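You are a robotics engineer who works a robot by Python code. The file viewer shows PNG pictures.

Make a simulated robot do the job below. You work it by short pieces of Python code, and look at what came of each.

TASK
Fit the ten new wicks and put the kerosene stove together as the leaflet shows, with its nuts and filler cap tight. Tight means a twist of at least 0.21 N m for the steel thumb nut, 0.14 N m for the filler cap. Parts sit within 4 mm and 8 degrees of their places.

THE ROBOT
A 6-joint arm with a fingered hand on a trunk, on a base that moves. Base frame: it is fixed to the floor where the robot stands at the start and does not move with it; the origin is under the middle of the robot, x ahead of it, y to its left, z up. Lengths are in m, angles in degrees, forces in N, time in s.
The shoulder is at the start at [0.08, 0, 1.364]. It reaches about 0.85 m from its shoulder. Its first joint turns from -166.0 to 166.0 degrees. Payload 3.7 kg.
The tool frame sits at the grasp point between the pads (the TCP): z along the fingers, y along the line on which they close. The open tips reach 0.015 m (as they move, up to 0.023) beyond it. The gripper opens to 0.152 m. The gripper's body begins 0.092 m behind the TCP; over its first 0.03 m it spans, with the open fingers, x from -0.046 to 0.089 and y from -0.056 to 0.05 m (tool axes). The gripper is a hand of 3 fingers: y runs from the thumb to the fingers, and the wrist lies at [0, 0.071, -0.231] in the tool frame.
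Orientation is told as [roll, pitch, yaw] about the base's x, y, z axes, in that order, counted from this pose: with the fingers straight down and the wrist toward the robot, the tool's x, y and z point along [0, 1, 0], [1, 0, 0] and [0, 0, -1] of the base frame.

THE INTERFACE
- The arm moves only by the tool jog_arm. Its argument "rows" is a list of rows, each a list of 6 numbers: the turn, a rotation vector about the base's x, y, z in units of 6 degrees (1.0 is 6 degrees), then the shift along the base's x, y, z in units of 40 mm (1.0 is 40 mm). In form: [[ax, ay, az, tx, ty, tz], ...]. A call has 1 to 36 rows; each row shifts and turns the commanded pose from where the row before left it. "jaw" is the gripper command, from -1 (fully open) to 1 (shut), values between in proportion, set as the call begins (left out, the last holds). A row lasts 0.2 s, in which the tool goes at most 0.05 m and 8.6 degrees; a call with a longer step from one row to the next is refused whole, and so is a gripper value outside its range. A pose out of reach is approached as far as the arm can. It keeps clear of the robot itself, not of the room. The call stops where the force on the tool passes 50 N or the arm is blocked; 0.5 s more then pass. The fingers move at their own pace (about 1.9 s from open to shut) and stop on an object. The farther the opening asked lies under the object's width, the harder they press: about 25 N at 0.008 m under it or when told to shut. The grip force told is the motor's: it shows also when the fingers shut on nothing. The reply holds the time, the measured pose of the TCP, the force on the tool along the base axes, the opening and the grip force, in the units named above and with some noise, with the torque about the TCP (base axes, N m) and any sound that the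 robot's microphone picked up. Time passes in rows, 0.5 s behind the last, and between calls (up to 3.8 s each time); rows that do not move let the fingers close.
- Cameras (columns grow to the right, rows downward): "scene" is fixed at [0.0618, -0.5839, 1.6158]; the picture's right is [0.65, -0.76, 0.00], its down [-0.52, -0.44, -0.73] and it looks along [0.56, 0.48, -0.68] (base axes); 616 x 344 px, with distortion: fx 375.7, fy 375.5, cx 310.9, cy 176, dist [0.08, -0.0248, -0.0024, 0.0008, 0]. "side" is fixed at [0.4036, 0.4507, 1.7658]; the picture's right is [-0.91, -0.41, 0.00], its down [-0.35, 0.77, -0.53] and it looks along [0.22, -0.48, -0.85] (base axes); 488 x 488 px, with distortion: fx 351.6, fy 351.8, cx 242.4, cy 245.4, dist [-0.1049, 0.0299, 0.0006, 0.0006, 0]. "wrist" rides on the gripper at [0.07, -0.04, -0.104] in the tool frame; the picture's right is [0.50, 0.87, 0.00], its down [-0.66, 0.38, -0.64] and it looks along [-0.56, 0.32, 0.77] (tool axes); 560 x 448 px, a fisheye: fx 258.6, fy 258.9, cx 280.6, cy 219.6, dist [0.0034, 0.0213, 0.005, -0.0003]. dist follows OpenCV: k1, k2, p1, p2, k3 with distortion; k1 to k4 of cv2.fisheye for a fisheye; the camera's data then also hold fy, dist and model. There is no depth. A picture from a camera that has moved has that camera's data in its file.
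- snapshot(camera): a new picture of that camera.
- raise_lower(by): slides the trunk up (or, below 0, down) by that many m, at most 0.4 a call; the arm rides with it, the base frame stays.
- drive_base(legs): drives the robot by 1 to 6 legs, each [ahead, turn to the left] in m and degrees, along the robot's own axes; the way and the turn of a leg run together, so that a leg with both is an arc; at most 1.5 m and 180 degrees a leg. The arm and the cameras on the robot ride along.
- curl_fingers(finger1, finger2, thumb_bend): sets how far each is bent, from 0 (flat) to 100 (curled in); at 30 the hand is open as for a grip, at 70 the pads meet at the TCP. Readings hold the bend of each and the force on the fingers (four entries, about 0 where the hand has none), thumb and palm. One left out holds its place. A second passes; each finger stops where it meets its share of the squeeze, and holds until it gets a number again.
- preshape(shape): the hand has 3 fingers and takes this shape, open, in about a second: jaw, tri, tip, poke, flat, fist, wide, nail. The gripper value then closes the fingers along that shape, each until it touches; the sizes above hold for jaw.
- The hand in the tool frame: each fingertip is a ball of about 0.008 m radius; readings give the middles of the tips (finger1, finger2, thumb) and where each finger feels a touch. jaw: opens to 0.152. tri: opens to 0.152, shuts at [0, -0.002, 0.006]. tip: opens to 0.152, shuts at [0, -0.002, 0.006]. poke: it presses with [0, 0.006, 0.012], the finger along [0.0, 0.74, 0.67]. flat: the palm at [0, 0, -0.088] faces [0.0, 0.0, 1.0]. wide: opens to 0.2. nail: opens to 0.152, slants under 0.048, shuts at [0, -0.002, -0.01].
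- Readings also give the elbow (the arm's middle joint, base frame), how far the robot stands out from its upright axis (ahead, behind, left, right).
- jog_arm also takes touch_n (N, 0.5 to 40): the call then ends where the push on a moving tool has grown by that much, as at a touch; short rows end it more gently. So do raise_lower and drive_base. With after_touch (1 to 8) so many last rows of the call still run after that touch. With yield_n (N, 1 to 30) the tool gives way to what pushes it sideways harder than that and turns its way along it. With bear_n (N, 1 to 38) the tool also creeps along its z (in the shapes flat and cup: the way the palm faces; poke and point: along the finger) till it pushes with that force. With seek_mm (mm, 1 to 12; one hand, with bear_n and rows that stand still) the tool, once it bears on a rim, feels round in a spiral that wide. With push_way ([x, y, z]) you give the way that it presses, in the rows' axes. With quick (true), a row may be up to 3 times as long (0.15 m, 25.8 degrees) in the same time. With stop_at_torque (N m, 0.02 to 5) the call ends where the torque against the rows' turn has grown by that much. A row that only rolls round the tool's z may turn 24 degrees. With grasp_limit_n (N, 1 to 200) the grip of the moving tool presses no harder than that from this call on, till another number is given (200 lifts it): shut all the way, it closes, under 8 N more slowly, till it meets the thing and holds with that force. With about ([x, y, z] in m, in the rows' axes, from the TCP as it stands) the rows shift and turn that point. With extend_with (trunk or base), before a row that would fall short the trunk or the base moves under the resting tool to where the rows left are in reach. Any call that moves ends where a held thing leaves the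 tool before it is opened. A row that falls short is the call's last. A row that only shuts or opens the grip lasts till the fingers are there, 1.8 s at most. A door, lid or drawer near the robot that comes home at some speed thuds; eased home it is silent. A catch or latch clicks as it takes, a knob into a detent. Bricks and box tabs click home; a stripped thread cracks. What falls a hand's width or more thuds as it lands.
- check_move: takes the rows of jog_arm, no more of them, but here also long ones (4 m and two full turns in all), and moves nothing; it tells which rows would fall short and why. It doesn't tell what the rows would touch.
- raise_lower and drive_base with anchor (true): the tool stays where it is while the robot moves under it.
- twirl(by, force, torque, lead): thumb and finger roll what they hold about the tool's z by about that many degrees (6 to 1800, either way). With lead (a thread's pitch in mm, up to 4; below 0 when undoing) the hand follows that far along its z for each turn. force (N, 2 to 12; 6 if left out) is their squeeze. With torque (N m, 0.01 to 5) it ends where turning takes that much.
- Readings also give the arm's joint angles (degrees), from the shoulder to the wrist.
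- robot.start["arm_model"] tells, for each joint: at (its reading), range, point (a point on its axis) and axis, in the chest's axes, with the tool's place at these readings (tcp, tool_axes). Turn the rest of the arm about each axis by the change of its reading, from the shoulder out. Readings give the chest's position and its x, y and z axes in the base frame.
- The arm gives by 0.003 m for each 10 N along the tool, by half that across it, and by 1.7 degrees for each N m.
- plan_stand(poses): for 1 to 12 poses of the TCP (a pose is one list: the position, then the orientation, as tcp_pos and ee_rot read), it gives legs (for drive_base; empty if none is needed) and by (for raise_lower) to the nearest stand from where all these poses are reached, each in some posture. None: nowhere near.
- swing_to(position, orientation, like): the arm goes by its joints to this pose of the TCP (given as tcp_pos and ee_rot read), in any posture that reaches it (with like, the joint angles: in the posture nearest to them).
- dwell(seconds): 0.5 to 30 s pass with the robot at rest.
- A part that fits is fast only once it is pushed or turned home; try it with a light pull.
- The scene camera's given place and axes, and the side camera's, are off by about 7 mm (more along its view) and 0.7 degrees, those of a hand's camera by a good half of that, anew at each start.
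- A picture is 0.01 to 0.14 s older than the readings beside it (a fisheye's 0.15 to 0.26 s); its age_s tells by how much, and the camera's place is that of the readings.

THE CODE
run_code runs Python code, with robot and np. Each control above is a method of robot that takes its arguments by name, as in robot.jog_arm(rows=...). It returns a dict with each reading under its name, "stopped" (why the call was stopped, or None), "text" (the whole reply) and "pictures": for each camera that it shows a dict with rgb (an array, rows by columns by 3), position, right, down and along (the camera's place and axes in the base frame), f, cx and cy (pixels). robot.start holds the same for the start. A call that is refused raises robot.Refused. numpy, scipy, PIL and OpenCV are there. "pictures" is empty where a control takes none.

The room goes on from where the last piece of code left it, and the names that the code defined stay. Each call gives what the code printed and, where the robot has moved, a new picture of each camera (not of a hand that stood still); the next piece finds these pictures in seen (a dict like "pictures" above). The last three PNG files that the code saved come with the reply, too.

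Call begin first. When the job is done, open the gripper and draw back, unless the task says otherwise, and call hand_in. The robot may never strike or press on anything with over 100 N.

Request:
begin()

```text
The code runs in /workdir/runs/start0.
time: 0.0
tcp_pos: [0.4503, 0.3948, 1.0159]
ee_rot: [0.1, -0.1, 0.0]
contact_force: [0.3, -0.1, 0.6]
torque: [0.0, -0.01, -0.01]
gripper_width: 0.1518
grasp_force: 0.0
shape: jaw
bend: [30.0, 30.0, 30.0]
finger forces: [0.0, 0.1, 0.0, 0.0, 0.0, 0.0]
fingertips: [[0.0734, 0.0423, 0.0055], [-0.0733, 0.0423, 0.0062], [0.0001, -0.0842, 0.0061]]
joint angles: [-41.9, 77.8, 0.0, 2.3, 27.1, -109.8, 44.4]
elbow: [0.333, 0.2277, 1.3246]
trunk travel left (down, up): [-0.724, 0.116]
robot x, y, heading: [0.0004, -0.0021, -0.1]
stands out: [0.583, 0.268, 0.491, 0.304]
chest position: [0.0003, 0.0004, 1.3626]
chest axes: [[1.0, 0.0, 0.0], [0.0, 1.0, -0.0001], [0.0, 0.0001, 1.0]]
at 0 s; pictures: scene, wrist, side
```

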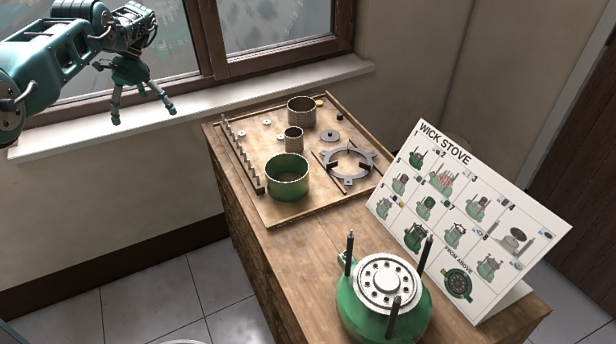

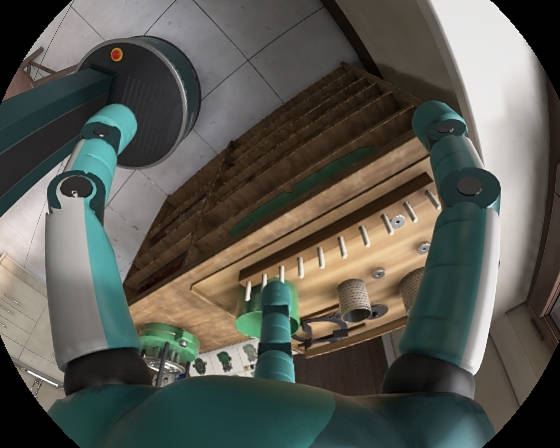

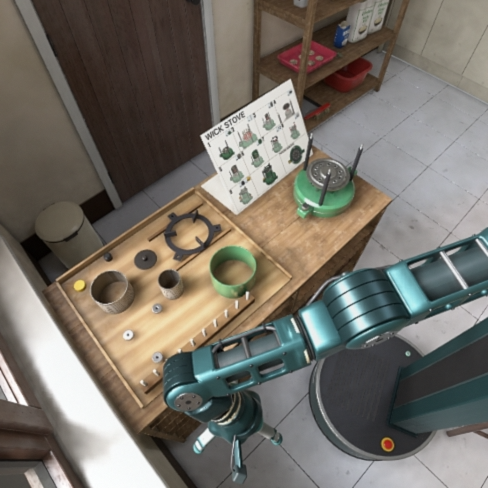

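```python
import json, time
from PIL import Image
s=robot.start
for k,v in s.items():
    if k not in('pictures',): print(k, v)
for k,p in s['pictures'].items():
    print(k,{a:b for a,b in p.items() if a!='rgb'})
def crop(p,box,sc,name):
    rgb=p['rgb'] if isinstance(p,dict) else p
    im=Image.fromarray(np.asarray(rgb).astype(np.uint8)).crop(box)
    im=im.resize((int(im.width*sc),int(im.height*sc)),Image.BICUBIC); im.save(name)
crop(s['pictures']['scene'],(355,105,585,335),5,'a.png')
crop(s['pictures']['scene'],(190,80,410,240),5,'b.png')
crop(s['pictures']['side'],(40,180,300,420),4.5,'c.png')
```

```text
stopped None
text time: 0.0
tcp_pos: [0.4503, 0.3948, 1.0159]
ee_rot: [0.1, -0.1, 0.0]
contact_force: [0.3, -0.1, 0.6]
torque: [0.0, -0.01, -0.01]
gripper_width: 0.1518
grasp_force: 0.0
shape: jaw
bend: [30.0, 30.0, 30.0]
finger forces: [0.0, 0.1, 0.0, 0.0, 0.0, 0.0]
fingertips: [[0.0734, 0.0423, 0.0055], [-0.0733, 0.0423, 0.0062], [0.0001, -0.0842, 0.0061]]
joint angles: [-41.9, 77.8, 0.0, 2.3, 27.1, -109.8, 44.4]
elbow: [0.333, 0.2277, 1.3246]
trunk travel left (down, up): [-0.724, 0.116]
robot x, y, heading: [0.0004, -0.0021, -0.1]
stands out: [0.583, 0.268, 0.491, 0.304]
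chest position: [0.0003, 0.0004, 1.3626]
chest axes: [[1.0, 0.0, 0.0], [0.0, 1.0, -0.0001], [0.0, 0.0001, 1.0]]
time 0.0
tcp_pos [0.4503, 0.3948, 1.0159]
ee_rot [0.1, -0.1, 0.0]
contact_force [0.3, -0.1, 0.6]
torque [0.0, -0.01, -0.01]
gripper_width 0.1518
grasp_force 0.0
shape jaw
bend [30.0, 30.0, 30.0]
finger forces [0.0, 0.1, 0.0, 0.0, 0.0, 0.0]
fingertips [[0.0734, 0.0423, 0.0055], [-0.0733, 0.0423, 0.0062], [0.0001, -0.0842, 0.0061]]
joint angles [-41.9, 77.8, 0.0, 2.3, 27.1, -109.8, 44.4]
elbow [0.333, 0.2277, 1.3246]
trunk travel left (down, up) [-0.724, 0.116]
robot x, y, heading [0.0004, -0.0021, -0.1]
stands out [0.583, 0.268, 0.491, 0.304]
chest position [0.0003, 0.0004, 1.3626]
chest axes [[1.0, 0.0, 0.0], [0.0, 1.0, -0.0001], [0.0, 0.0001, 1.0]]
arm_model {'at': [-41.89, 77.77, 0.0, 2.29, 27.14, -109.84, 44.35], 'range': [[-164.0, 164.0], [-66.0, 124.0], [0.0, 0.0], [2.0, 147.0], [-164.0, 164.0], [-115.0, 55.0], [-172.0, 172.0]], 'point': [[0.08, -0.0002, 0.0983], [0.08, -0.0002, 0.0001], [0.1545, 0.0666, -0.0216], [0.3338, 0.2275, -0.0379], [0.3907, 0.2785, -0.0869], [0.5212, 0.3955, -0.1176], [0.4762, 0.3955, -0.1712]], 'axis': [[0.0, 0.0001, -1.0], [0.6677, -0.7445, -0.0001], [0.0, 0.0, 0.0], [0.6677, -0.7445, -0.0001], [0.7333, 0.6577, -0.1725], [0.5355, -0.715, -0.4494], [-0.6429, -0.0001, -0.766]], 'slides': [False, False, False, False, False, False, False], 'tcp': [0.4505, 0.3955, -0.3482], 'tool_axes': [[-0.0001, 1.0, 0.0], [1.0, 0.0001, -0.0001], [-0.0001, 0.0, -1.0]]}
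scene {'position': array([ 0.0618, -0.5839,  1.6158]), 'right': array([ 0.6528, -0.7575,  0.    ]), 'down': array([-0.5153, -0.444 , -0.733 ]), 'along': array([ 0.5553,  0.4785, -0.6802]), 'f': 375.7, 'cx': 310.9, 'cy': 176.0, 'fy': 375.5, 'dist': array([ 0.08  , -0.0248, -0.0024,  0.0008,  0.    ]), 'model': 'radial', 'age_s': 0.048}
wrist {'position': array([0.4109, 0.4657, 1.1196]), 'right': array([0.8659, 0.5002, 0.0013]), 'down': array([ 0.3824, -0.6637,  0.6428]), 'along': array([ 0.3224, -0.5561, -0.766 ]), 'f': 258.6, 'cx': 280.6, 'cy': 219.6, 'fy': 258.9, 'dist': array([ 0.0034,  0.0213,  0.005 , -0.0003]), 'model': 'fisheye', 'age_s': 0.233}
side {'position': array([0.4036, 0.4507, 1.7658]), 'right': array([-0.9113, -0.4118,  0.    ]), 'down': array([-0.35  ,  0.7744, -0.527 ]), 'along': array([ 0.217 , -0.4803, -0.8498]), 'f': 351.6, 'cx': 242.4, 'cy': 245.4, 'fy': 351.8, 'dist': array([-0.1049,  0.0299,  0.0006,  0.0006,  0.    ]), 'model': 'radial', 'age_s': 0.07}
at 0 s; pictures: a.png, b.png, c.png
```

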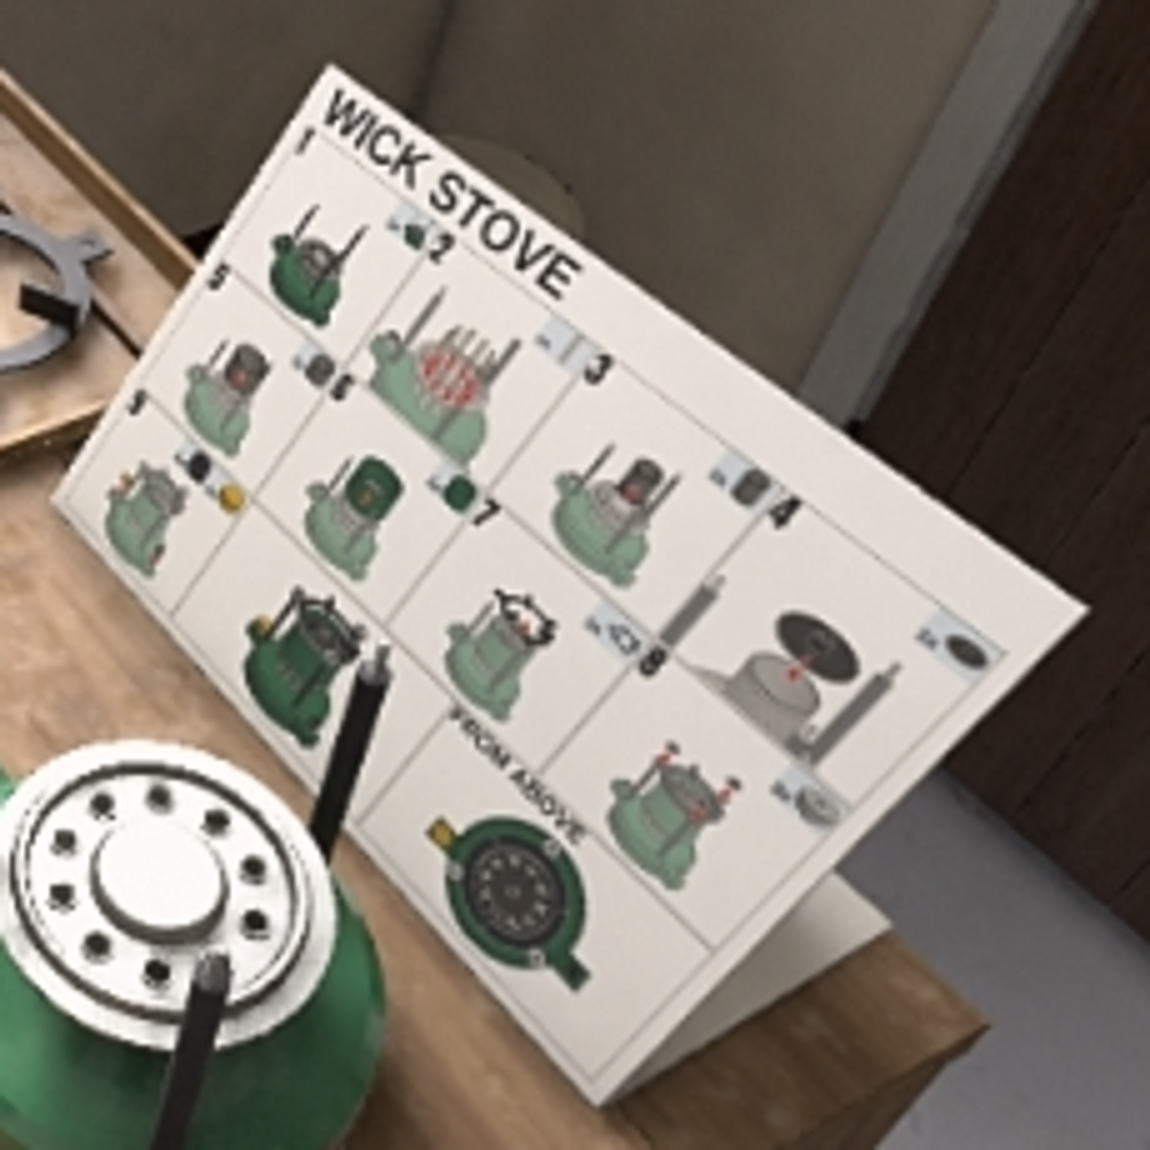

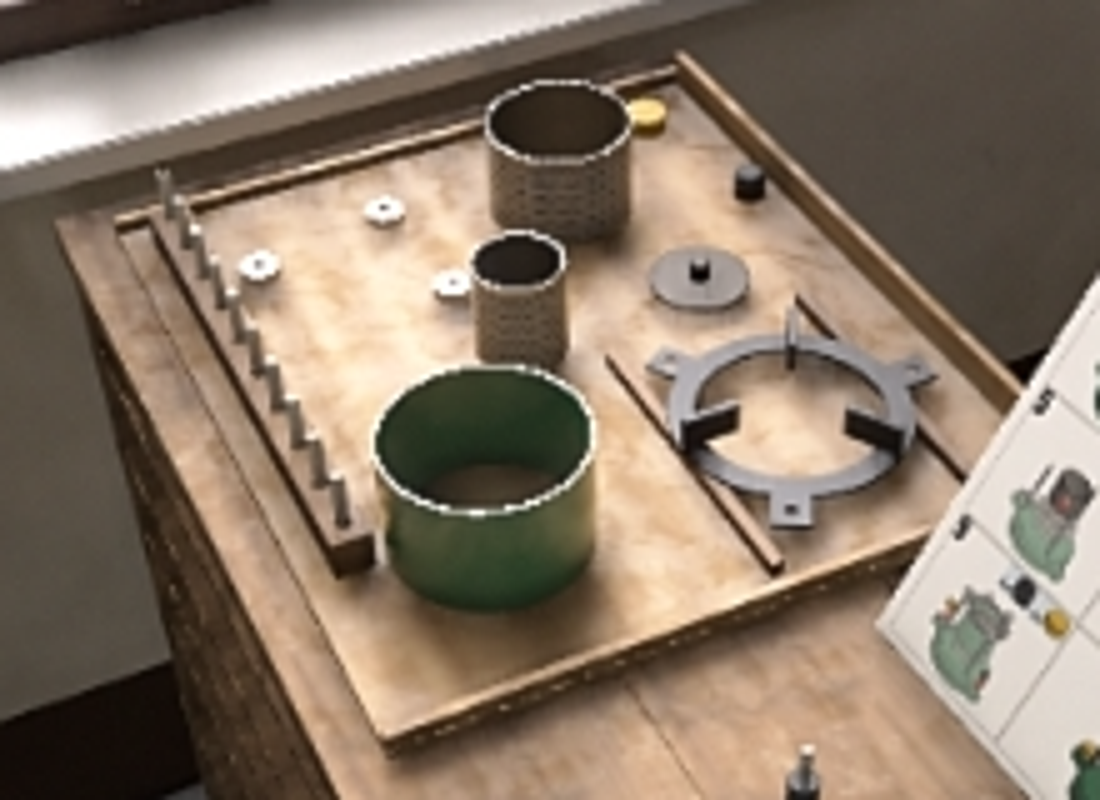

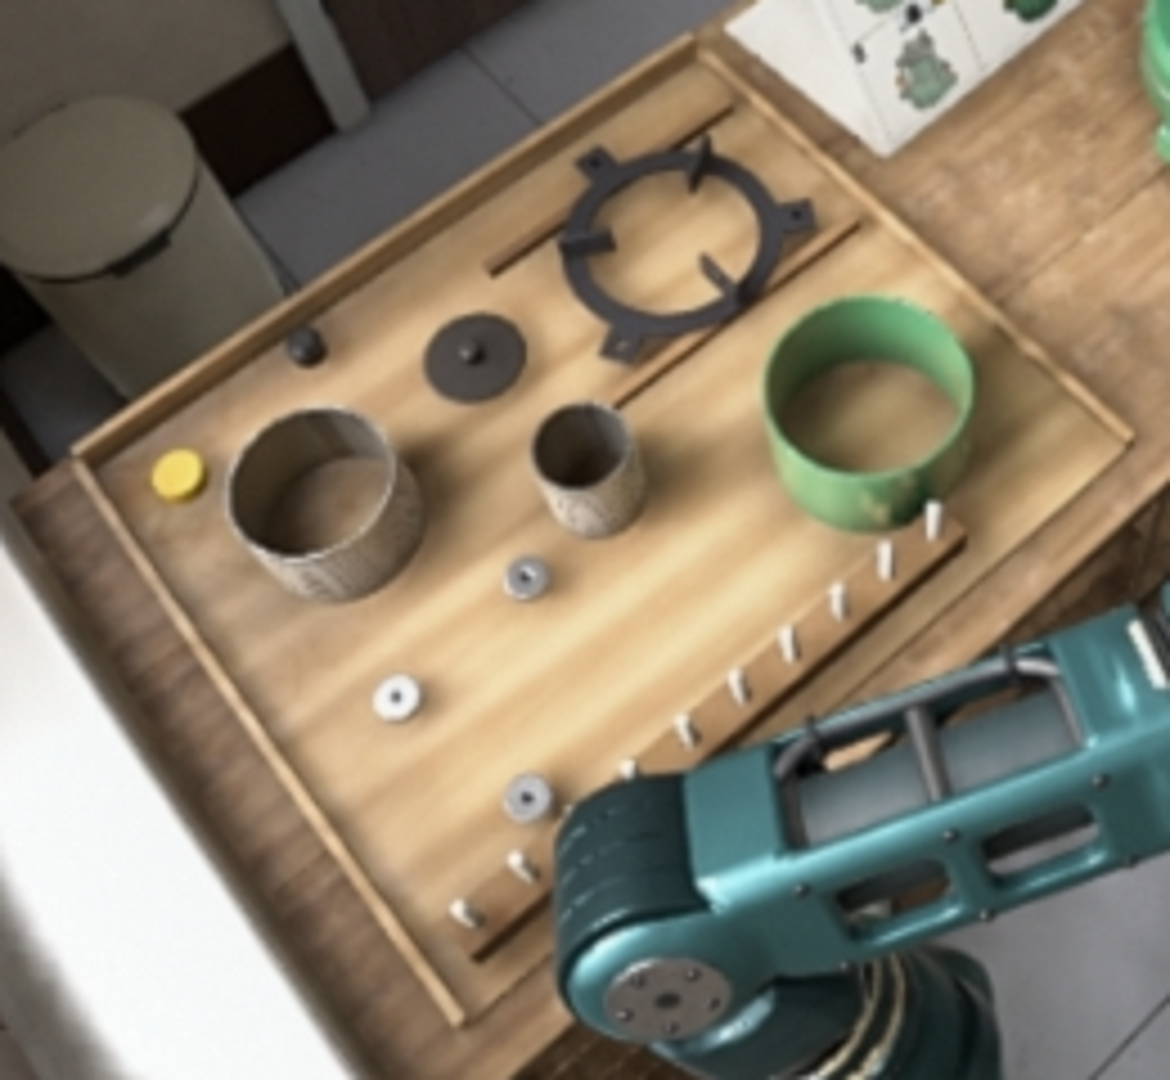

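```python
lib=r'''
import numpy as np, cv2, time
from PIL import Image, ImageDraw
from scipy.spatial.transform import Rotation as Rot
from scipy.optimize import least_squares
def camR(p): return np.array([p['right'],p['down'],p['along']],float)
def Kof(p): return np.array([[p['f'],0,p['cx']],[0,p.get('fy',p['f']),p['cy']],[0,0,1.]])
def proj(p,X):
    X=np.atleast_2d(np.asarray(X,float)); Xc=(X-p['position'])@camR(p).T
    d=np.asarray(p['dist'],float)
    if p['model']=='fisheye':
        r=np.hypot(Xc[:,0],Xc[:,1]); th=np.arctan2(r,Xc[:,2])
        td=th*(1+d[0]*th**2+d[1]*th**4+d[2]*th**6+d[3]*th**8)
        sc=td/np.maximum(r,1e-12)
        return np.c_[p['f']*Xc[:,0]*sc+p['cx'],p['fy']*Xc[:,1]*sc+p['cy']]
    uv,_=cv2.projectPoints(Xc.reshape(-1,1,3),np.zeros(3),np.zeros(3),Kof(p),d)
    return uv.reshape(-1,2)
def rays(p,uv):
    uv=np.atleast_2d(np.asarray(uv,float)); d=np.asarray(p['dist'],float)
    if p['model']=='fisheye':
        x=(uv[:,0]-p['cx'])/p['f']; y=(uv[:,1]-p['cy'])/p['fy']; td=np.hypot(x,y); th=td.copy()
        for _ in range(12):
            f=th*(1+d[0]*th**2+d[1]*th**4+d[2]*th**6+d[3]*th**8)-td
            th-=f/(1+3*d[0]*th**2+5*d[1]*th**4+7*d[2]*th**6+9*d[3]*th**8)
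        s=np.sin(th)/np.maximum(td,1e-12)
        v=np.c_[x*s,y*s,np.cos(th)]
    else:
        n=cv2.undistortPoints(uv.reshape(-1,1,2),Kof(p),d).reshape(-1,2)
        v=np.c_[n,np.ones(len(n))]; v/=np.linalg.norm(v,axis=1)[:,None]
    return v@camR(p)
def onz(p,uv,z):
    v=rays(p,uv); t=(z-p['position'][2])/v[:,2]
    return p['position']+v*t[:,None]
def tri(obs):
    A=np.zeros((3,3)); b=np.zeros(3)
    for p,uv in obs:
        v=rays(p,uv)[0]; M=np.eye(3)-np.outer(v,v); A+=M; b+=M@p['position']
    X=np.linalg.solve(A,b)
    return X,[float(np.round(np.linalg.norm(proj(p,X)[0]-uv),2)) for p,uv in obs]
def crop(p,box,sc,name,pts=None,grid=0):
    rgb=p['rgb'] if isinstance(p,dict) else p
    im=Image.fromarray(np.asarray(rgb).astype(np.uint8)).crop(box)
    im=im.resize((int(im.width*sc),int(im.height*sc)),Image.BICUBIC)
    dr=ImageDraw.Draw(im)
    if pts is not None:
        for u,v in np.atleast_2d(pts):
            x=(u+.5-box[0])*sc; y=(v+.5-box[1])*sc
            dr.ellipse([x-1.5,y-1.5,x+1.5,y+1.5],fill=(255,0,0))
    if name: im.save(name)
    return im
def unc(box,sc,xy):
    xy=np.asarray(xy,float); return xy/sc-.5+np.array(box[:2])
R0=np.array([[0,1,0],[1,0,0],[0,0,-1.]]).T
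def Rof(rpy): return Rot.from_euler('xyz',rpy,degrees=True).as_matrix()@R0
def rpyof(R): return Rot.from_matrix(R@R0.T).as_euler('xyz',degrees=True)
np.set_printoptions(precision=4,suppress=True,linewidth=160)
'''
open('lib.py','w').write(lib); exec(lib)
S0=robot.start['pictures']; sc0=S0['scene']; sd0=S0['side']
bS=(190,80,410,240); bD=(40,180,300,420)
pairs={'cap':((647,112),(179,472)),'knob':((749,176),(303,342)),'disc knob':((700,262),(469,349)),'nutA':((384,209),(396,696)),'nutB':((259,264),(527,798)),'nutC':((452,283),(526,577)),
'outer top':((558,121),(311,482)),'inner top':((519,259),(581,446)),'green top':((485,439),(868,387)),'wick0 top':((338,481),(934,506)),'wick9 top':((163,172),(457,906)),
'tray c':((388,742),(1132,438)),'tray c2':((680,54),(75,450)),'lug1':((791,510),(797,215)),'lug2':((668,360),(623,345)),'lug3':((912,371),(595,162))}
for k,(a,b) in pairs.items():
    print(k,tri([(sc0,unc(bS,5,a)),(sd0,unc(bD,4.5,b))]))
crop(sc0,(320,215,450,344),8,'a.png')
crop(sd0,(280,120,380,230),9,'b.png')
```

```text
cap (array([1.0552, 0.2396, 0.8105]), [2.35, 3.05])
knob (array([1.0331, 0.1201, 0.8143]), [2.23, 2.65])
disc knob (array([0.9189, 0.0767, 0.8187]), [2.51, 2.85])
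nutA (array([0.8306, 0.3067, 0.8073]), [2.18, 2.91])
nutB (array([0.7232, 0.3259, 0.8072]), [2.52, 3.34])
nutC (array([0.7967, 0.2034, 0.8088]), [2.33, 2.86])
outer top (array([0.9318, 0.2217, 0.8689]), [2.33, 3.01])
inner top (array([0.7869, 0.1277, 0.8703]), [2.69, 3.16])
green top (array([0.6374, 0.0168, 0.8758]), [2.94, 3.02])
wick0 top (array([0.5671, 0.0696, 0.8603]), [2.7, 2.83])
wick9 top (array([0.7102, 0.4017, 0.8589]), [2.3, 3.28])
tray c (array([ 0.4762, -0.0563,  0.8032]), [3.62, 3.22])
tray c2 (array([1.123 , 0.2608, 0.8242]), [2.14, 2.84])
lug1 (array([ 0.7611, -0.1217,  0.8141]), [2.73, 2.56])
lug2 (array([0.8232, 0.0275, 0.8149]), [2.64, 2.84])
lug3 (array([ 0.9218, -0.1027,  0.8139]), [2.39, 2.35])
at 0 s; pictures: a.png, b.png
```

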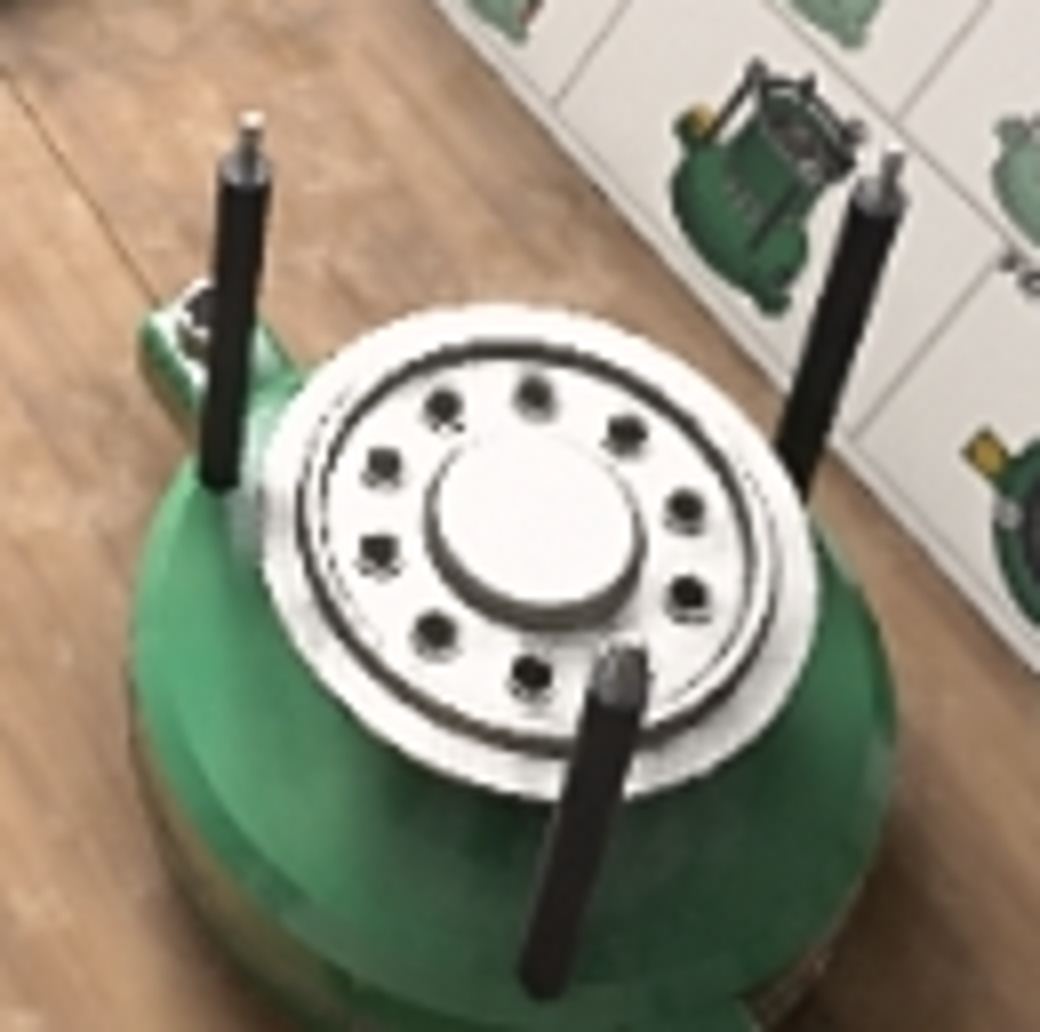

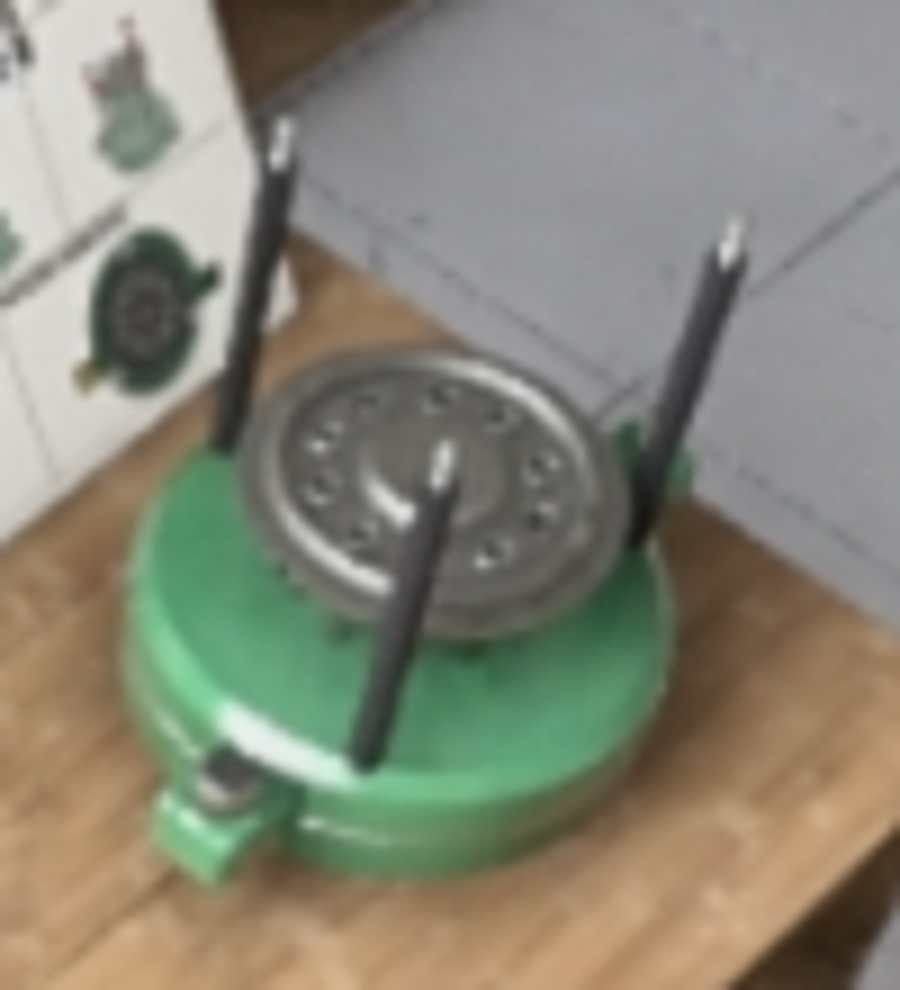

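```python
bS=(320,215,450,344); bD=(280,120,380,230)
pairs={'postA':((252,122),(443,450)),'postB':((890,152),(284,122)),'postC':((630,652),(735,222)),'center':((537,512),(430,460)),'neck':((205,305),(225,768))}
for k,(a,b) in pairs.items():
    print(k,tri([(sc0,unc(bS,8,a)),(sd0,unc(bD,9,b))]))
bL=(355,105,585,335)
for k,(a,b) in {'TL':((331,65),(199.5,135)),'TR':((1088,607),(291,79)),'BL':((52,497),(236.5,214.5))}.items():
    print(k,tri([(sc0,unc(bL,5,a)),(sd0,np.array(b))]))
print(onz(sc0,unc(bL,5,(598,1105)),0.79))
print(onz(sc0,[[552,310],[202,125],[300,340]],0.79))
print(onz(sd0,[[392,199],[141,433],[43,291]],0.79))
for pos in ([0.45,-0.35,0.93],[0.71,0.40,0.85],[1.055,0.24,0.81],[0.83,-0.06,0.82]):
  for yaw in (0,90,-90,180):
    r=robot.plan_stand(poses=[pos+[0,0,yaw]])
    print(pos,yaw,r['text'].replace('\n',' | '))
```

```text
postA (array([ 0.4783, -0.3256,  1.012 ]), [3.24, 2.23])
postB (array([ 0.5736, -0.4527,  1.0156]), [2.53, 1.58])
postC (array([ 0.4143, -0.4743,  1.0131]), [3.04, 1.68])
center (array([ 0.49  , -0.4175,  0.9151]), [3.08, 1.95])
neck (array([ 0.5192, -0.2917,  0.8604]), [2.57, 1.89])
TL (array([ 0.8693, -0.2596,  1.0537]), [2.11, 1.79])
TR (array([ 0.7158, -0.6448,  1.0608]), [4.1, 2.04])
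BL (array([ 0.7295, -0.2078,  0.7986]), [3.29, 2.83])
[[ 0.6015 -0.5978  0.79  ]]
[[ 0.753  -0.7125  0.79  ]
 [ 0.682   0.4897  0.79  ]
 [ 0.3218 -0.3283  0.79  ]]
[[ 0.239  -0.5058  0.79  ]
 [ 0.657   0.5118  0.79  ]
 [ 1.1517  0.3082  0.79  ]]
[0.45, -0.35, 0.93] 0 legs: [[0.15, 0.0], [0.0, 15.0]] | by: 0.1
[0.45, -0.35, 0.93] 90 legs: [] | by: -0.1
[0.45, -0.35, 0.93] -90 legs: [[0.0, -90.0], [0.3, 0.0], [0.0, 90.0]] | by: 0.1
[0.45, -0.35, 0.93] 180 legs: [] | by: -0.1
[0.71, 0.4, 0.85] 0 legs: None | by: None
[0.71, 0.4, 0.85] 90 legs: [[0.0, 51.3], [0.4802, 0.0], [0.0, -51.3]] | by: 0.0
[0.71, 0.4, 0.85] -90 legs: [[0.0, 45.0], [0.3182, 0.0], [0.0, -45.0]] | by: -0.1
[0.71, 0.4, 0.85] 180 legs: [[0.0, 45.0], [0.3182, 0.0], [0.0, -45.0]] | by: 0.0
[1.055, 0.24, 0.81] 0 legs: None | by: None
[1.055, 0.24, 0.81] 90 legs: None | by: None
[1.055, 0.24, 0.81] -90 legs: None | by: None
[1.055, 0.24, 0.81] 180 legs: None | by: None
[0.83, -0.06, 0.82] 0 legs: None | by: None
[0.83, -0.06, 0.82] 90 legs: [[0.0, 45.0], [0.3182, 0.0], [0.0, -45.0]] | by: -0.3
[0.83, -0.06, 0.82] -90 legs: None | by: None
[0.83, -0.06, 0.82] 180 legs: [[0.0, 26.6], [0.1677, 0.0], [0.0, -26.6]] | by: -0.3
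at 0 s; pictures: scene, wrist, side
```

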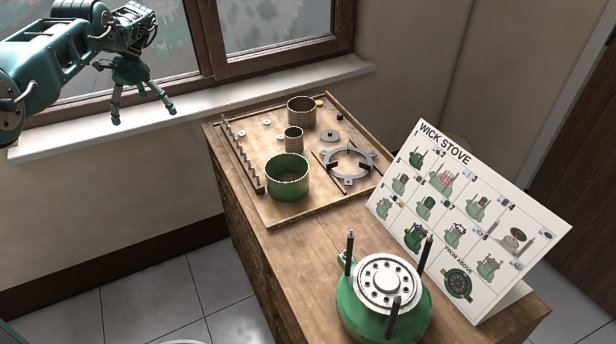

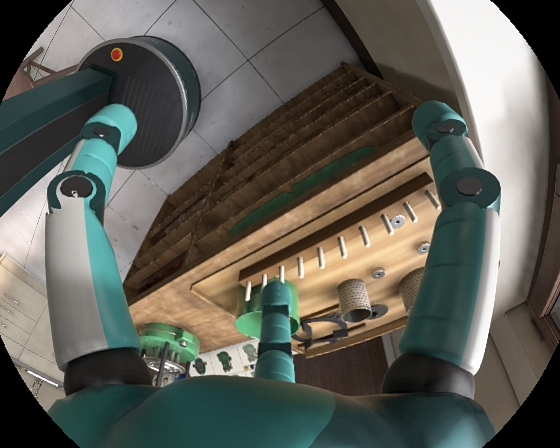

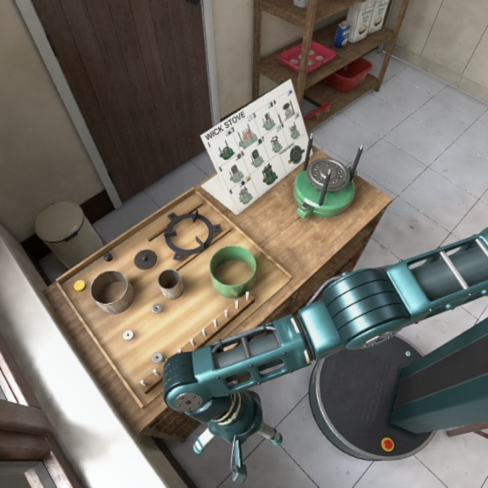

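```python
lib2=r'''
AM=robot.start['arm_model']
JI=[0,1,3,4,5,6]
AP=np.array(AM['point']); AA=np.array(AM['axis']); AT=np.array(AM['at']); AR=np.array(AM['range'])
def fk(q):
    R=np.eye(3); t=np.zeros(3); pts=[]
    for i in JI:
        a=AA[i]/np.linalg.norm(AA[i]); Ri=Rot.from_rotvec(a*np.radians(q[i]-AT[i])).as_matrix()
        pts.append(R@AP[i]+t)
        t=t+R@(AP[i]-Ri@AP[i]); R=R@Ri
    return R@np.array(AM['tcp'])+t, R@np.array(AM['tool_axes']).T, pts
def Rz(a): return Rot.from_euler('z',a,degrees=True).as_matrix()
def ik(pos,R,stand,q0=None,tries=1):
    # stand: x,y,heading,chest z
    Rc=Rz(stand[2]); p=Rc.T@(np.array(pos)-[stand[0],stand[1],stand[3]]); Rr=Rc.T@R
    def full(x):
        q=np.zeros(7); q[JI]=x; return q
    def res(x):
        a,b,_=fk(full(x)); return np.r_[(a-p)*5,Rot.from_matrix(b@Rr.T).as_rotvec()]
    out=[]
    rng=np.random.default_rng(0)
    for k in range(tries):
        if k==0:
            x0=np.array(q0,float)[JI] if q0 is not None else np.array([-np.degrees(np.arctan2(p[1],p[0]-.08)),60,50,0,-50,0])
        else: x0=rng.uniform(AR[JI,0],AR[JI,1]); x0[0]=-np.degrees(np.arctan2(p[1],p[0]-.08))
        x0=np.clip(x0,AR[JI,0]+.01,AR[JI,1]-.01)
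        s=least_squares(res,x0,bounds=(AR[JI,0],AR[JI,1]),max_nfev=60)
        if np.linalg.norm(s.fun)<2e-3 and not any(np.abs(o-full(s.x)).max()<2 for o in out): out.append(full(s.x))
    return out
TH=-22.3
def uv2xy(u,v): return (Rz(TH)@[u,v,0])[:2]
def xy2uv(p): return (Rz(TH).T@[p[0],p[1],0])[:2]
'''
open('lib2.py','w').write(lib2); exec(lib2)
for q in ([0,0,0,2,0,0,0],[0,90,0,2,0,0,0],[0,45,0,60,0,-30,0]):
    a,b,c=fk(np.array(q,float)); print(q,a,rpyof(b)); print(np.array(c))
t=time.time()
for yaw in (0,45,90,135,180,225,270,315):
    print(yaw,[np.round(o) for o in ik([0.49,-0.42,0.95],Rof([0,0,yaw]),[0.11,-0.04,-22,1.3],tries=6)])
print(time.time()-t)
```

```text
[0, 0, 0, 2, 0, 0, 0] [ 0.191  -0.0001 -0.8226] [  0.0067 -42.007   -0.0083]
[[ 0.08   -0.0002  0.0983]
 [ 0.08   -0.0002  0.0001]
 [ 0.1151 -0.0001 -0.3412]
 [ 0.0829 -0.0001 -0.4261]
 [ 0.0892 -0.0001 -0.6039]
 [ 0.0916 -0.0001 -0.6738]]
[0, 90, 0, 2, 0, 0, 0] [ 0.9027 -0.0003  0.1111] [ 179.9878  -47.993  -179.996 ]
[[ 0.08   -0.0002  0.0983]
 [ 0.08   -0.0002  0.0001]
 [ 0.4213 -0.0002  0.0352]
 [ 0.5062 -0.0002  0.003 ]
 [ 0.684  -0.0002  0.0093]
 [ 0.7539 -0.0002  0.0117]]
[0, 45, 0, 60, 0, -30, 0] [ 0.8468 -0.0002 -0.1491] [ 179.9798  -64.993  -179.9869]
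[[ 0.08   -0.0002  0.0983]
 [ 0.08   -0.0002  0.0001]
 [ 0.3461 -0.0001 -0.2164]
 [ 0.4361 -0.0002 -0.2286]
 [ 0.6079 -0.0002 -0.1826]
 [ 0.6755 -0.0002 -0.2007]]
0 []
45 []
90 [array([  20.,   30.,    0.,  104.,  -29., -103., -147.])]
135 []
180 [array([  34.,   31.,    0.,  102.,   34., -105.,  141.])]
225 []
270 []
315 []
4.656733512878418
at 0 s; pictures: none, as the robot has not moved
```

```python
lib3=r'''
_p0,_R0,_pts=fk(np.zeros(7))
_S=_pts[1]; _E=_pts[2]; _W=_pts[4]
L1=np.hypot(*(_E-_S)[[0,2]]); L2=np.hypot(*(_W-_E)[[0,2]])
A1=np.arctan2((_E-_S)[0],-(_E-_S)[2]); A2=np.arctan2((_W-_E)[0],-(_W-_E)[2])
WT=_R0.T@(_W-_p0)
def Ry(a): return Rot.from_euler('y',a,degrees=True).as_matrix()
def aik(pos,R,stand):
    Rc=Rz(stand[2]); W=Rc.T@(np.array(pos)+R@WT-[stand[0],stand[1],stand[3]])-[0.08,0,0]; Rr=Rc.T@R
    h=np.degrees(np.arctan2(W[1],W[0])); r=np.hypot(W[0],W[1]); d=np.hypot(r,W[2])
    c=(d*d-L1*L1-L2*L2)/(2*L1*L2)
    if abs(c)>1: return None
    e=np.arccos(c); a1=np.arctan2(r,-W[2])-np.arctan2(L2*np.sin(e),L1+L2*np.cos(e))
    j2=np.degrees(a1-A1); j4=np.degrees(e+A1-A2)
    M=(Rz(h)@Ry(-(j2+j4))).T@Rr@_R0.T   # = Rz(-j5) Ry(-j6) Rz(-j7)
    a,b,c=Rot.from_matrix(M).as_euler('ZYZ',degrees=True)
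    return np.array([-h,j2,0,j4,-a,-b,-c])
def margin(q):
    if q is None: return -99
    return min(np.min((q-AR[:,0])[JI]),np.min((AR[:,1]-q)[JI]))
ST={'r':robot.start}
def upd(r):
    ST['r']=r; return r
def cur():
    r=ST['r']; return np.array(r['tcp_pos'],float),Rof(r['ee_rot'])
def stand():
    r=ST['r']; c=r['chest position']; ax=r['chest axes'][0]
    return [c[0],c[1],np.degrees(np.arctan2(ax[1],ax[0])),c[2]]
def show(r=None,extra=()):
    r=r or ST['r']
    print('t',r['time'],'tcp',r['tcp_pos'],r['ee_rot'],'F',r['contact_force'],'T',r['torque'],'w',r['gripper_width'],'g',r['grasp_force'],'q',r['joint angles'],'stop:',r['stopped'],*[(k,r.get(k)) for k in extra])
def mkrows(p0,Ra,p1,Rb,step=0.04,dstep=7.5):
    d=np.array(p1)-p0; rv=Rot.from_matrix(Rb@Ra.T).as_rotvec(degrees=True)
    n=int(max(1,np.ceil(np.linalg.norm(d)/step),np.ceil(np.linalg.norm(rv)/dstep)))
    return [list(map(float,np.r_[rv/6/n,d/0.04/n]))]*n
'''
open('lib3.py','w').write(lib3); exec(lib3)
print(WT,L1,L2)
print(aik([0.49,-0.42,0.95],Rof([0,0,90]),[0.11,-0.04,-22,1.3]),aik([0.49,-0.42,0.95],Rof([0,0,180]),[0.11,-0.04,-22,1.3]),aik(*cur(),stand()))
P=[]
for i in range(6):
    r=robot.snapshot(camera='wrist'); 
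    if i==0: print(r.keys(), r['text'])
    P.append(np.r_[r['pictures']['wrist']['position'],r['pictures']['wrist']['along']])
print(np.array(P))
for i in range(4):
    r=upd(robot.dwell(seconds=0.5)); show()
print(r['text'])
```

```text
[-0.      0.0707 -0.2306] 0.34308267292034356 0.26399564528574115
[  20.4094   30.2932    0.      103.9945  -29.1458 -102.9692 -147.157 ] [  34.1055   31.2983    0.      102.0232   33.6026 -105.3521  141.2253] [ -41.8246   66.5835    0.       28.331    30.6551 -122.7653   52.2032]
dict_keys(['stopped', 'text', 'taken', 'pictures']) taken
[[ 0.4109  0.4657  1.1196  0.3224 -0.5561 -0.766 ]
 [ 0.4109  0.4657  1.1196  0.3224 -0.5561 -0.766 ]
 [ 0.4109  0.4657  1.1196  0.3224 -0.5561 -0.766 ]
 [ 0.4109  0.4657  1.1196  0.3224 -0.5561 -0.766 ]
 [ 0.4109  0.4657  1.1196  0.3224 -0.5561 -0.766 ]
 [ 0.4109  0.4657  1.1196  0.3224 -0.5561 -0.766 ]]
t 0.5 tcp [0.4503, 0.3948, 1.0159] [0.1, -0.1, 0.0] F [0.4, -0.6, 0.2] T [-0.02, -0.03, -0.01] w 0.1518 g 0.0 q [-41.9, 77.8, 0.0, 2.3, 27.1, -109.8, 44.3] stop: None
t 1.0 tcp [0.4504, 0.3948, 1.0159] [0.1, -0.1, 0.0] F [0.2, -0.6, 0.4] T [0.0, -0.01, 0.01] w 0.1518 g 0.0 q [-41.9, 77.8, 0.0, 2.3, 27.1, -109.8, 44.3] stop: None
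t 1.5 tcp [0.4504, 0.3948, 1.0159] [0.1, -0.1, 0.0] F [-0.7, -0.9, -0.5] T [0.01, -0.05, 0.0] w 0.1518 g 0.1 q [-41.9, 77.8, 0.0, 2.3, 27.1, -109.8, 44.3] stop: None
t 2.0 tcp [0.4503, 0.3948, 1.0159] [0.1, -0.1, 0.0] F [-0.7, 0.0, 0.7] T [0.04, -0.03, 0.01] w 0.1518 g 0.0 q [-41.9, 77.8, 0.0, 2.3, 27.1, -109.8, 44.3] stop: None
time: 2.0
tcp_pos: [0.4503, 0.3948, 1.0159]
ee_rot: [0.1, -0.1, 0.0]
contact_force: [-0.7, 0.0, 0.7]
mean force: [0.27, 0.24, 0.09]
torque: [0.04, -0.03, 0.01]
gripper_width: 0.1518
grasp_force: 0.0
shape: jaw
bend: [30.0, 30.0, 30.0]
finger forces: [0.0, 0.0, 0.0, 0.0, 0.0, 0.1]
fingertips: [[0.0734, 0.0423, 0.0055], [-0.0733, 0.0423, 0.0062], [0.0001, -0.0842, 0.0061]]
joint angles: [-41.9, 77.8, 0.0, 2.3, 27.1, -109.8, 44.3]
elbow: [0.333, 0.2277, 1.3246]
trunk travel left (down, up): [-0.724, 0.116]
robot x, y, heading: [0.0004, -0.0021, -0.1]
stands out: [0.584, 0.268, 0.491, 0.304]
chest position: [0.0004, 0.0004, 1.3626]
chest axes: [[1.0, 0.0, 0.0], [0.0, 1.0, -0.0001], [0.0, 0.0001, 1.0]]
at 2 s; pictures: scene, wrist, side
```

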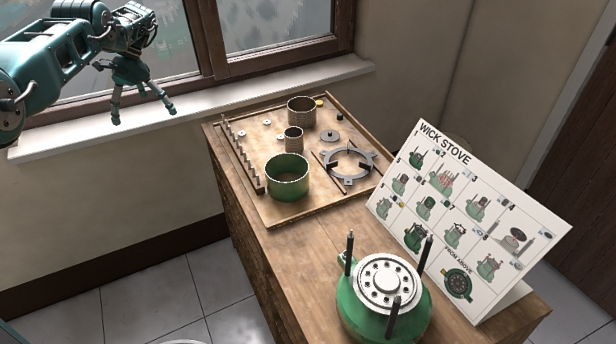

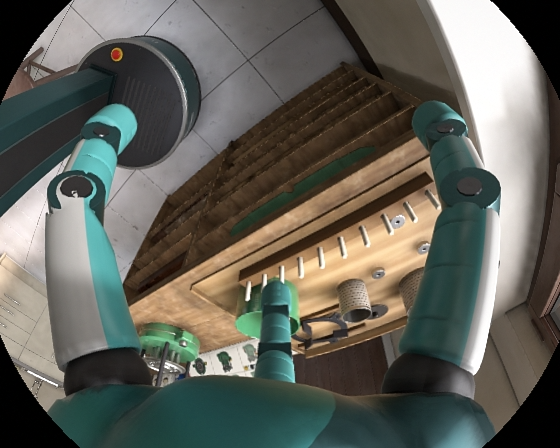

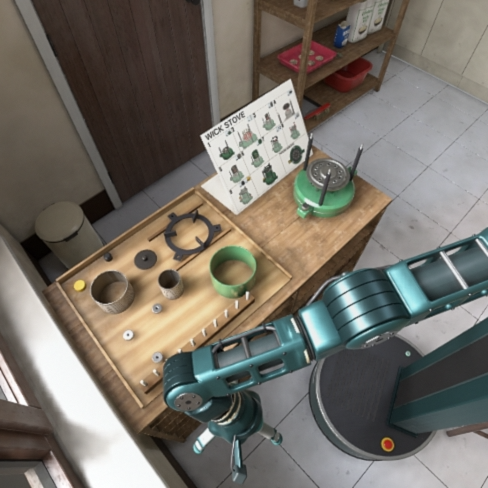

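```python
r=upd(robot.raise_lower(by=0.08)); show()
for yaw in (90,120,140):
    print(yaw,aik([0.48,0.05,1.12],Rof([0,0,yaw]),stand()))
q=aik([0.48,0.05,1.12],Rof([0,0,130]),stand())
r=upd(robot.swing_to(position=[0.48,0.05,1.12],orientation=[0,0,130],like=list(map(float,q)))); print(r['text'])
```

```text
t 3.6 tcp [0.4503, 0.3957, 1.0947] [0.1, -0.1, 0.0] F [0.0, 0.5, -0.9] T [0.01, 0.01, -0.02] w 0.1518 g 0.0 q [-41.9, 77.1, 0.0, 2.9, 27.2, -109.9, 44.4] stop: None
90 [ -16.7739   33.0024    0.      104.895   -58.585  -133.8396 -117.1215]
120 [ -16.9456   28.4849    0.      114.1727  -47.1891 -121.3878 -136.1954]
140 [ -15.4066   25.8259    0.      119.5619  -35.7325 -115.0265 -148.9338]
Traceback (most recent call last):
  File "code6", line 6, in <module>
    r=upd(robot.swing_to(position=[0.48,0.05,1.12],orientation=[0,0,130],like=list(map(float,q)))); print(r['text'])
          ~~~~~~~~~~~~~~^^^^^^^^^^^^^^^^^^^^^^^^^^^^^^^^^^^^^^^^^^^^^^^^^^^^^^^^^^^^^^^^^^^^^^^^^
Refused: it found no way there; nothing moved
at 4 s; pictures: scene, wrist, side
```

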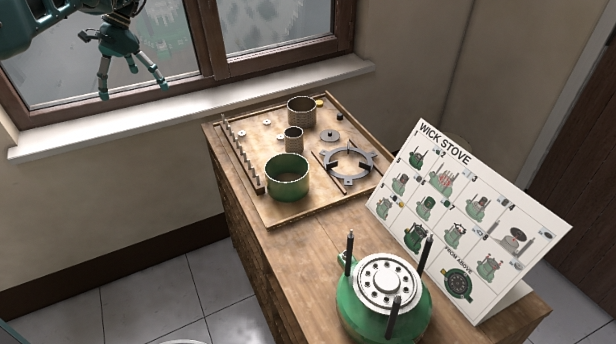

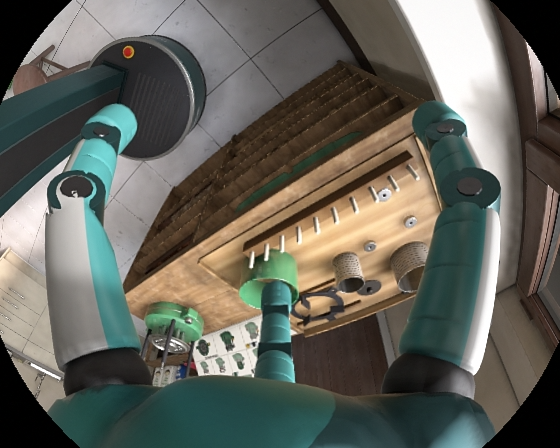

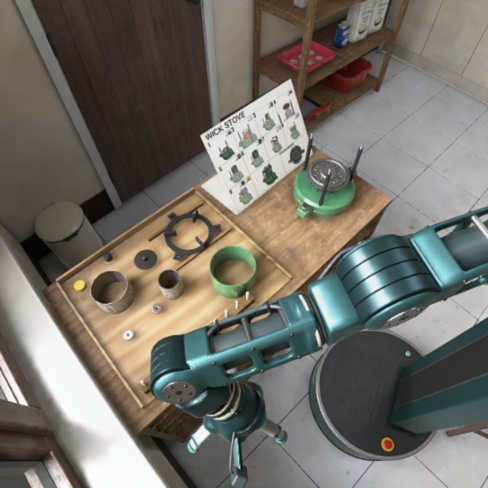

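```python
for psi in (60,90,120,140,160):
    print('psi',psi,' r:',' '.join('%4d'%(r*100) for r in np.arange(.25,.71,.03)))
    for dz in np.arange(0.1,0.71,0.05):
        print('   dz %.2f '%dz,' '.join('%4d'%margin(aik([0.08+r,0,1.3-dz],Rof([0,0,psi]),[0,0,0,1.3])) for r in np.arange(.25,.71,.03)))
```

```text
psi 60  r:   25   28   31   34   37   40   43   46   49   52   55   58   61   64   67   70
   dz 0.10   -15  -20  -24  -28  -31  -33  -34  -33  -32  -28  -18  -99  -99  -99  -99  -99
   dz 0.15   -19  -24  -27  -30  -32  -34  -34  -33  -31  -26  -19  -99  -99  -99  -99  -99
   dz 0.20   -25  -28  -31  -33  -34  -34  -33  -32  -29  -24  -17  -99  -99  -99  -99  -99
   dz 0.25   -31  -33  -34  -34  -34  -33  -32  -29  -26  -21  -14  -99  -99  -99  -99  -99
   dz 0.30   -35  -35  -35  -34  -33  -31  -29  -26  -22  -17   -9  -99  -99  -99  -99  -99
   dz 0.35   -36  -35  -34  -32  -30  -28  -25  -21  -17  -11   -1  -99  -99  -99  -99  -99
   dz 0.40   -33  -31  -29  -27  -25  -22  -19  -16  -11   -4  -99  -99  -99  -99  -99  -99
   dz 0.45   -27  -25  -23  -21  -19  -16  -13   -9   -3    5  -99  -99  -99  -99  -99  -99
   dz 0.50   -19  -17  -16  -14  -11   -8   -5    0    7  -99  -99  -99  -99  -99  -99  -99
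   dz 0.55   -10   -9   -7   -5   -3    0    4   11  -99  -99  -99  -99  -99  -99  -99  -99
   dz 0.60    -1    0    1    3    6   10   17  -99  -99  -99  -99  -99  -99  -99  -99  -99
   dz 0.65     7    9   11   14   19  -99  -99  -99  -99  -99  -99  -99  -99  -99  -99  -99
   dz 0.70    18   21   24   22  -99  -99  -99  -99  -99  -99  -99  -99  -99  -99  -99  -99
psi 90  r:   25   28   31   34   37   40   43   46   49   52   55   58   61   64   67   70
   dz 0.10   -15  -19  -22  -24  -25  -25  -24  -22  -20  -16  -11   -2  -99  -99  -99  -99
   dz 0.15   -19  -22  -24  -25  -25  -25  -23  -21  -18  -14   -9   -2  -99  -99  -99  -99
   dz 0.20   -23  -24  -25  -25  -25  -23  -22  -19  -16  -12   -7    0  -99  -99  -99  -99
   dz 0.25   -26  -26  -26  -25  -23  -21  -19  -16  -13   -9   -4    2  -99  -99  -99  -99
   dz 0.30   -26  -25  -24  -22  -20  -18  -15  -12   -9   -4    0    7  -99  -99  -99  -99
   dz 0.35   -23  -21  -20  -18  -15  -13  -10   -7   -4    0    5   14  -99  -99  -99  -99
   dz 0.40   -18  -16  -14  -12  -10   -7   -5   -1    1    6   12  -99  -99  -99  -99  -99
   dz 0.45   -10   -9   -7   -5   -3   -1    1    4    8   13   21  -99  -99  -99  -99  -99
   dz 0.50    -2   -1    0    1    3    5    8   12   16   23  -99  -99  -99  -99  -99  -99
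   dz 0.55     5    6    7    9   11   13   16   20   26  -99  -99  -99  -99  -99  -99  -99
   dz 0.60    13   14   16   17   20   22   26   32  -99  -99  -99  -99  -99  -99  -99  -99
   dz 0.65    22   23   25   27   30   34   21  -99  -99  -99  -99  -99  -99  -99  -99  -99
   dz 0.70    31   33   35   38   26  -99  -99  -99  -99  -99  -99  -99  -99  -99  -99  -99
psi 120  r:   25   28   31   34   37   40   43   46   49   52   55   58   61   64   67   70
   dz 0.10   -22  -25  -27  -27  -25  -23  -20  -17  -13   -8   -3    3   12  -99  -99  -99
   dz 0.15   -24  -26  -26  -25  -24  -21  -18  -14  -10   -6   -1    4   12  -99  -99  -99
   dz 0.20   -26  -26  -25  -23  -20  -18  -14  -11   -7   -2    2    7   15  -99  -99  -99
   dz 0.25   -25  -23  -21  -19  -16  -13  -10   -6   -2    1    6   11   19  -99  -99  -99
   dz 0.30   -20  -18  -15  -13  -10   -7   -4   -1    2    6   11   16   24  -99  -99  -99
   dz 0.35   -12  -10   -8   -6   -3    0    1    5    8   12   17   22   30  -99  -99  -99
   dz 0.40    -3   -1    0    1    4    6    9   12   15   19   24   30   26  -99  -99  -99
   dz 0.45     6    7    8   10   12   14   16   19   22   26   31   38  -99  -99  -99  -99
   dz 0.50    15   16   17   18   20   22   24   27   30   35   41  -99  -99  -99  -99  -99
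   dz 0.55    24   25   26   27   28   30   33   36   39   43  -99  -99  -99  -99  -99  -99
   dz 0.60    32   33   34   35   37   39   42   45   39  -99  -99  -99  -99  -99  -99  -99
   dz 0.65    41   42   43   44   46   49   46   29  -99  -99  -99  -99  -99  -99  -99  -99
   dz 0.70    49   51   52   54   46   32  -99  -99  -99  -99  -99  -99  -99  -99  -99  -99
psi 140  r:   25   28   31   34   37   40   43   46   49   52   55   58   61   64   67   70
   dz 0.10   -32  -34  -34  -32  -29  -25  -21  -16  -11   -6    0    6   14   26  -99  -99
   dz 0.15   -33  -34  -32  -29  -25  -21  -17  -12   -8   -2    2    8   16   26  -99  -99
   dz 0.20   -33  -31  -28  -24  -20  -16  -12   -8   -3    1    6   12   19   28  -99  -99
   dz 0.25   -28  -25  -21  -18  -14  -10   -6   -2    1    6   11   17   23   32  -99  -99
   dz 0.30   -18  -15  -12   -9   -6   -2    0    4    8   12   17   22   29   35  -99  -99
   dz 0.35    -6   -4   -2    0    2    5    8   11   15   19   23   29   34   29  -99  -99
   dz 0.40     2    7    8   10   12   14   16   19   23   26   31   35   39  -99  -99  -99
   dz 0.45    10   15   18   20   21   23   25   28   31   35   37   40   29  -99  -99  -99
   dz 0.50    19   23   28   29   30   32   34   37   38   40   42   36  -99  -99  -99  -99
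   dz 0.55    29   33   37   39   40   41   41   42   44   46   37  -99  -99  -99  -99  -99
   dz 0.60    40   44   47   47   47   47   47   49   50   33  -99  -99  -99  -99  -99  -99
   dz 0.65    51   56   55   54   54   55   54   42   16  -99  -99  -99  -99  -99  -99  -99
   dz 0.70    55   59   64   61   53   42   24  -99  -99  -99  -99  -99  -99  -99  -99  -99
psi 160  r:   25   28   31   34   37   40   43   46   49   52   55   58   61   64   67   70
   dz 0.10   -47  -47  -44  -39  -33  -28  -22  -16  -11   -5    1    5    7    9  -99  -99
   dz 0.15   -47  -45  -40  -34  -29  -23  -18  -12   -7   -1    4    6    7   10  -99  -99
   dz 0.20   -43  -38  -32  -27  -22  -17  -12   -6   -1    3    5    7    8   10   14  -99
   dz 0.25   -33  -27  -22  -18  -13   -9   -4    0    4    5    7    8   10   12   16  -99
   dz 0.30   -17  -14  -10   -7   -3    0    3    5    6    7    8   10   11   13  -99  -99
   dz 0.35    -6    0    1    4    6    6    7    8    8    9   10   12   13   15  -99  -99
   dz 0.40     0    5    9    9    9    9    9   10   11   11   12   14   15   19  -99  -99
   dz 0.45     8   12   12   12   12   12   12   12   13   14   15   16   19  -99  -99  -99
   dz 0.50    17   16   15   15   15   15   15   15   16   17   18   20  -99  -99  -99  -99
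   dz 0.55    21   20   19   18   18   18   18   18   19   21   23   20  -99  -99  -99  -99
   dz 0.60    26   24   23   22   22   22   22   23   24   27  -99  -99  -99  -99  -99  -99
   dz 0.65    31   29   28   27   27   27   28   30   33  -99  -99  -99  -99  -99  -99  -99
   dz 0.70    39   37   36   35   36   38   35  -99  -99  -99  -99  -99  -99  -99  -99  -99
at 4 s; pictures: none, as the robot has not moved
```

```python
q=aik([0.58,0.08,1.10],Rof([0,0,145]),stand()); print(q)
r=upd(robot.swing_to(position=[0.58,0.08,1.10],orientation=[0,0,145],like=list(map(float,q)))); print(r['text'])
```

```text
[ -15.2359   36.5471    0.       92.2974  -30.038   -99.2127 -142.6649]
time: 7.8
tcp_pos: [0.5806, 0.0811, 1.1004]
ee_rot: [-0.2, -0.3, 145.2]
contact_force: [0.5, -0.1, 0.7]
torque: [-0.01, 0.01, -0.03]
gripper_width: 0.1518
grasp_force: 0.0
shape: jaw
bend: [30.0, 30.0, 30.0]
finger forces: [0.1, 0.0, 0.1, 0.0, 0.0, 0.0]
fingertips: [[0.0734, 0.0423, 0.0055], [-0.0733, 0.0423, 0.0062], [0.0001, -0.0842, 0.0061]]
joint angles: [-15.1, 37.1, 0.0, 92.3, -29.7, -99.7, -143.0]
elbow: [0.3057, 0.0621, 1.1955]
trunk travel left (down, up): [-0.804, 0.036]
robot x, y, heading: [0.0004, -0.0021, -0.1]
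stands out: [0.662, 0.268, 0.304, 0.304]
chest position: [0.0009, 0.0004, 1.4432]
chest axes: [[1.0, 0.0, -0.0001], [0.0, 1.0, -0.0001], [0.0001, 0.0001, 1.0]]
at 8 s; pictures: scene, wrist, side
```

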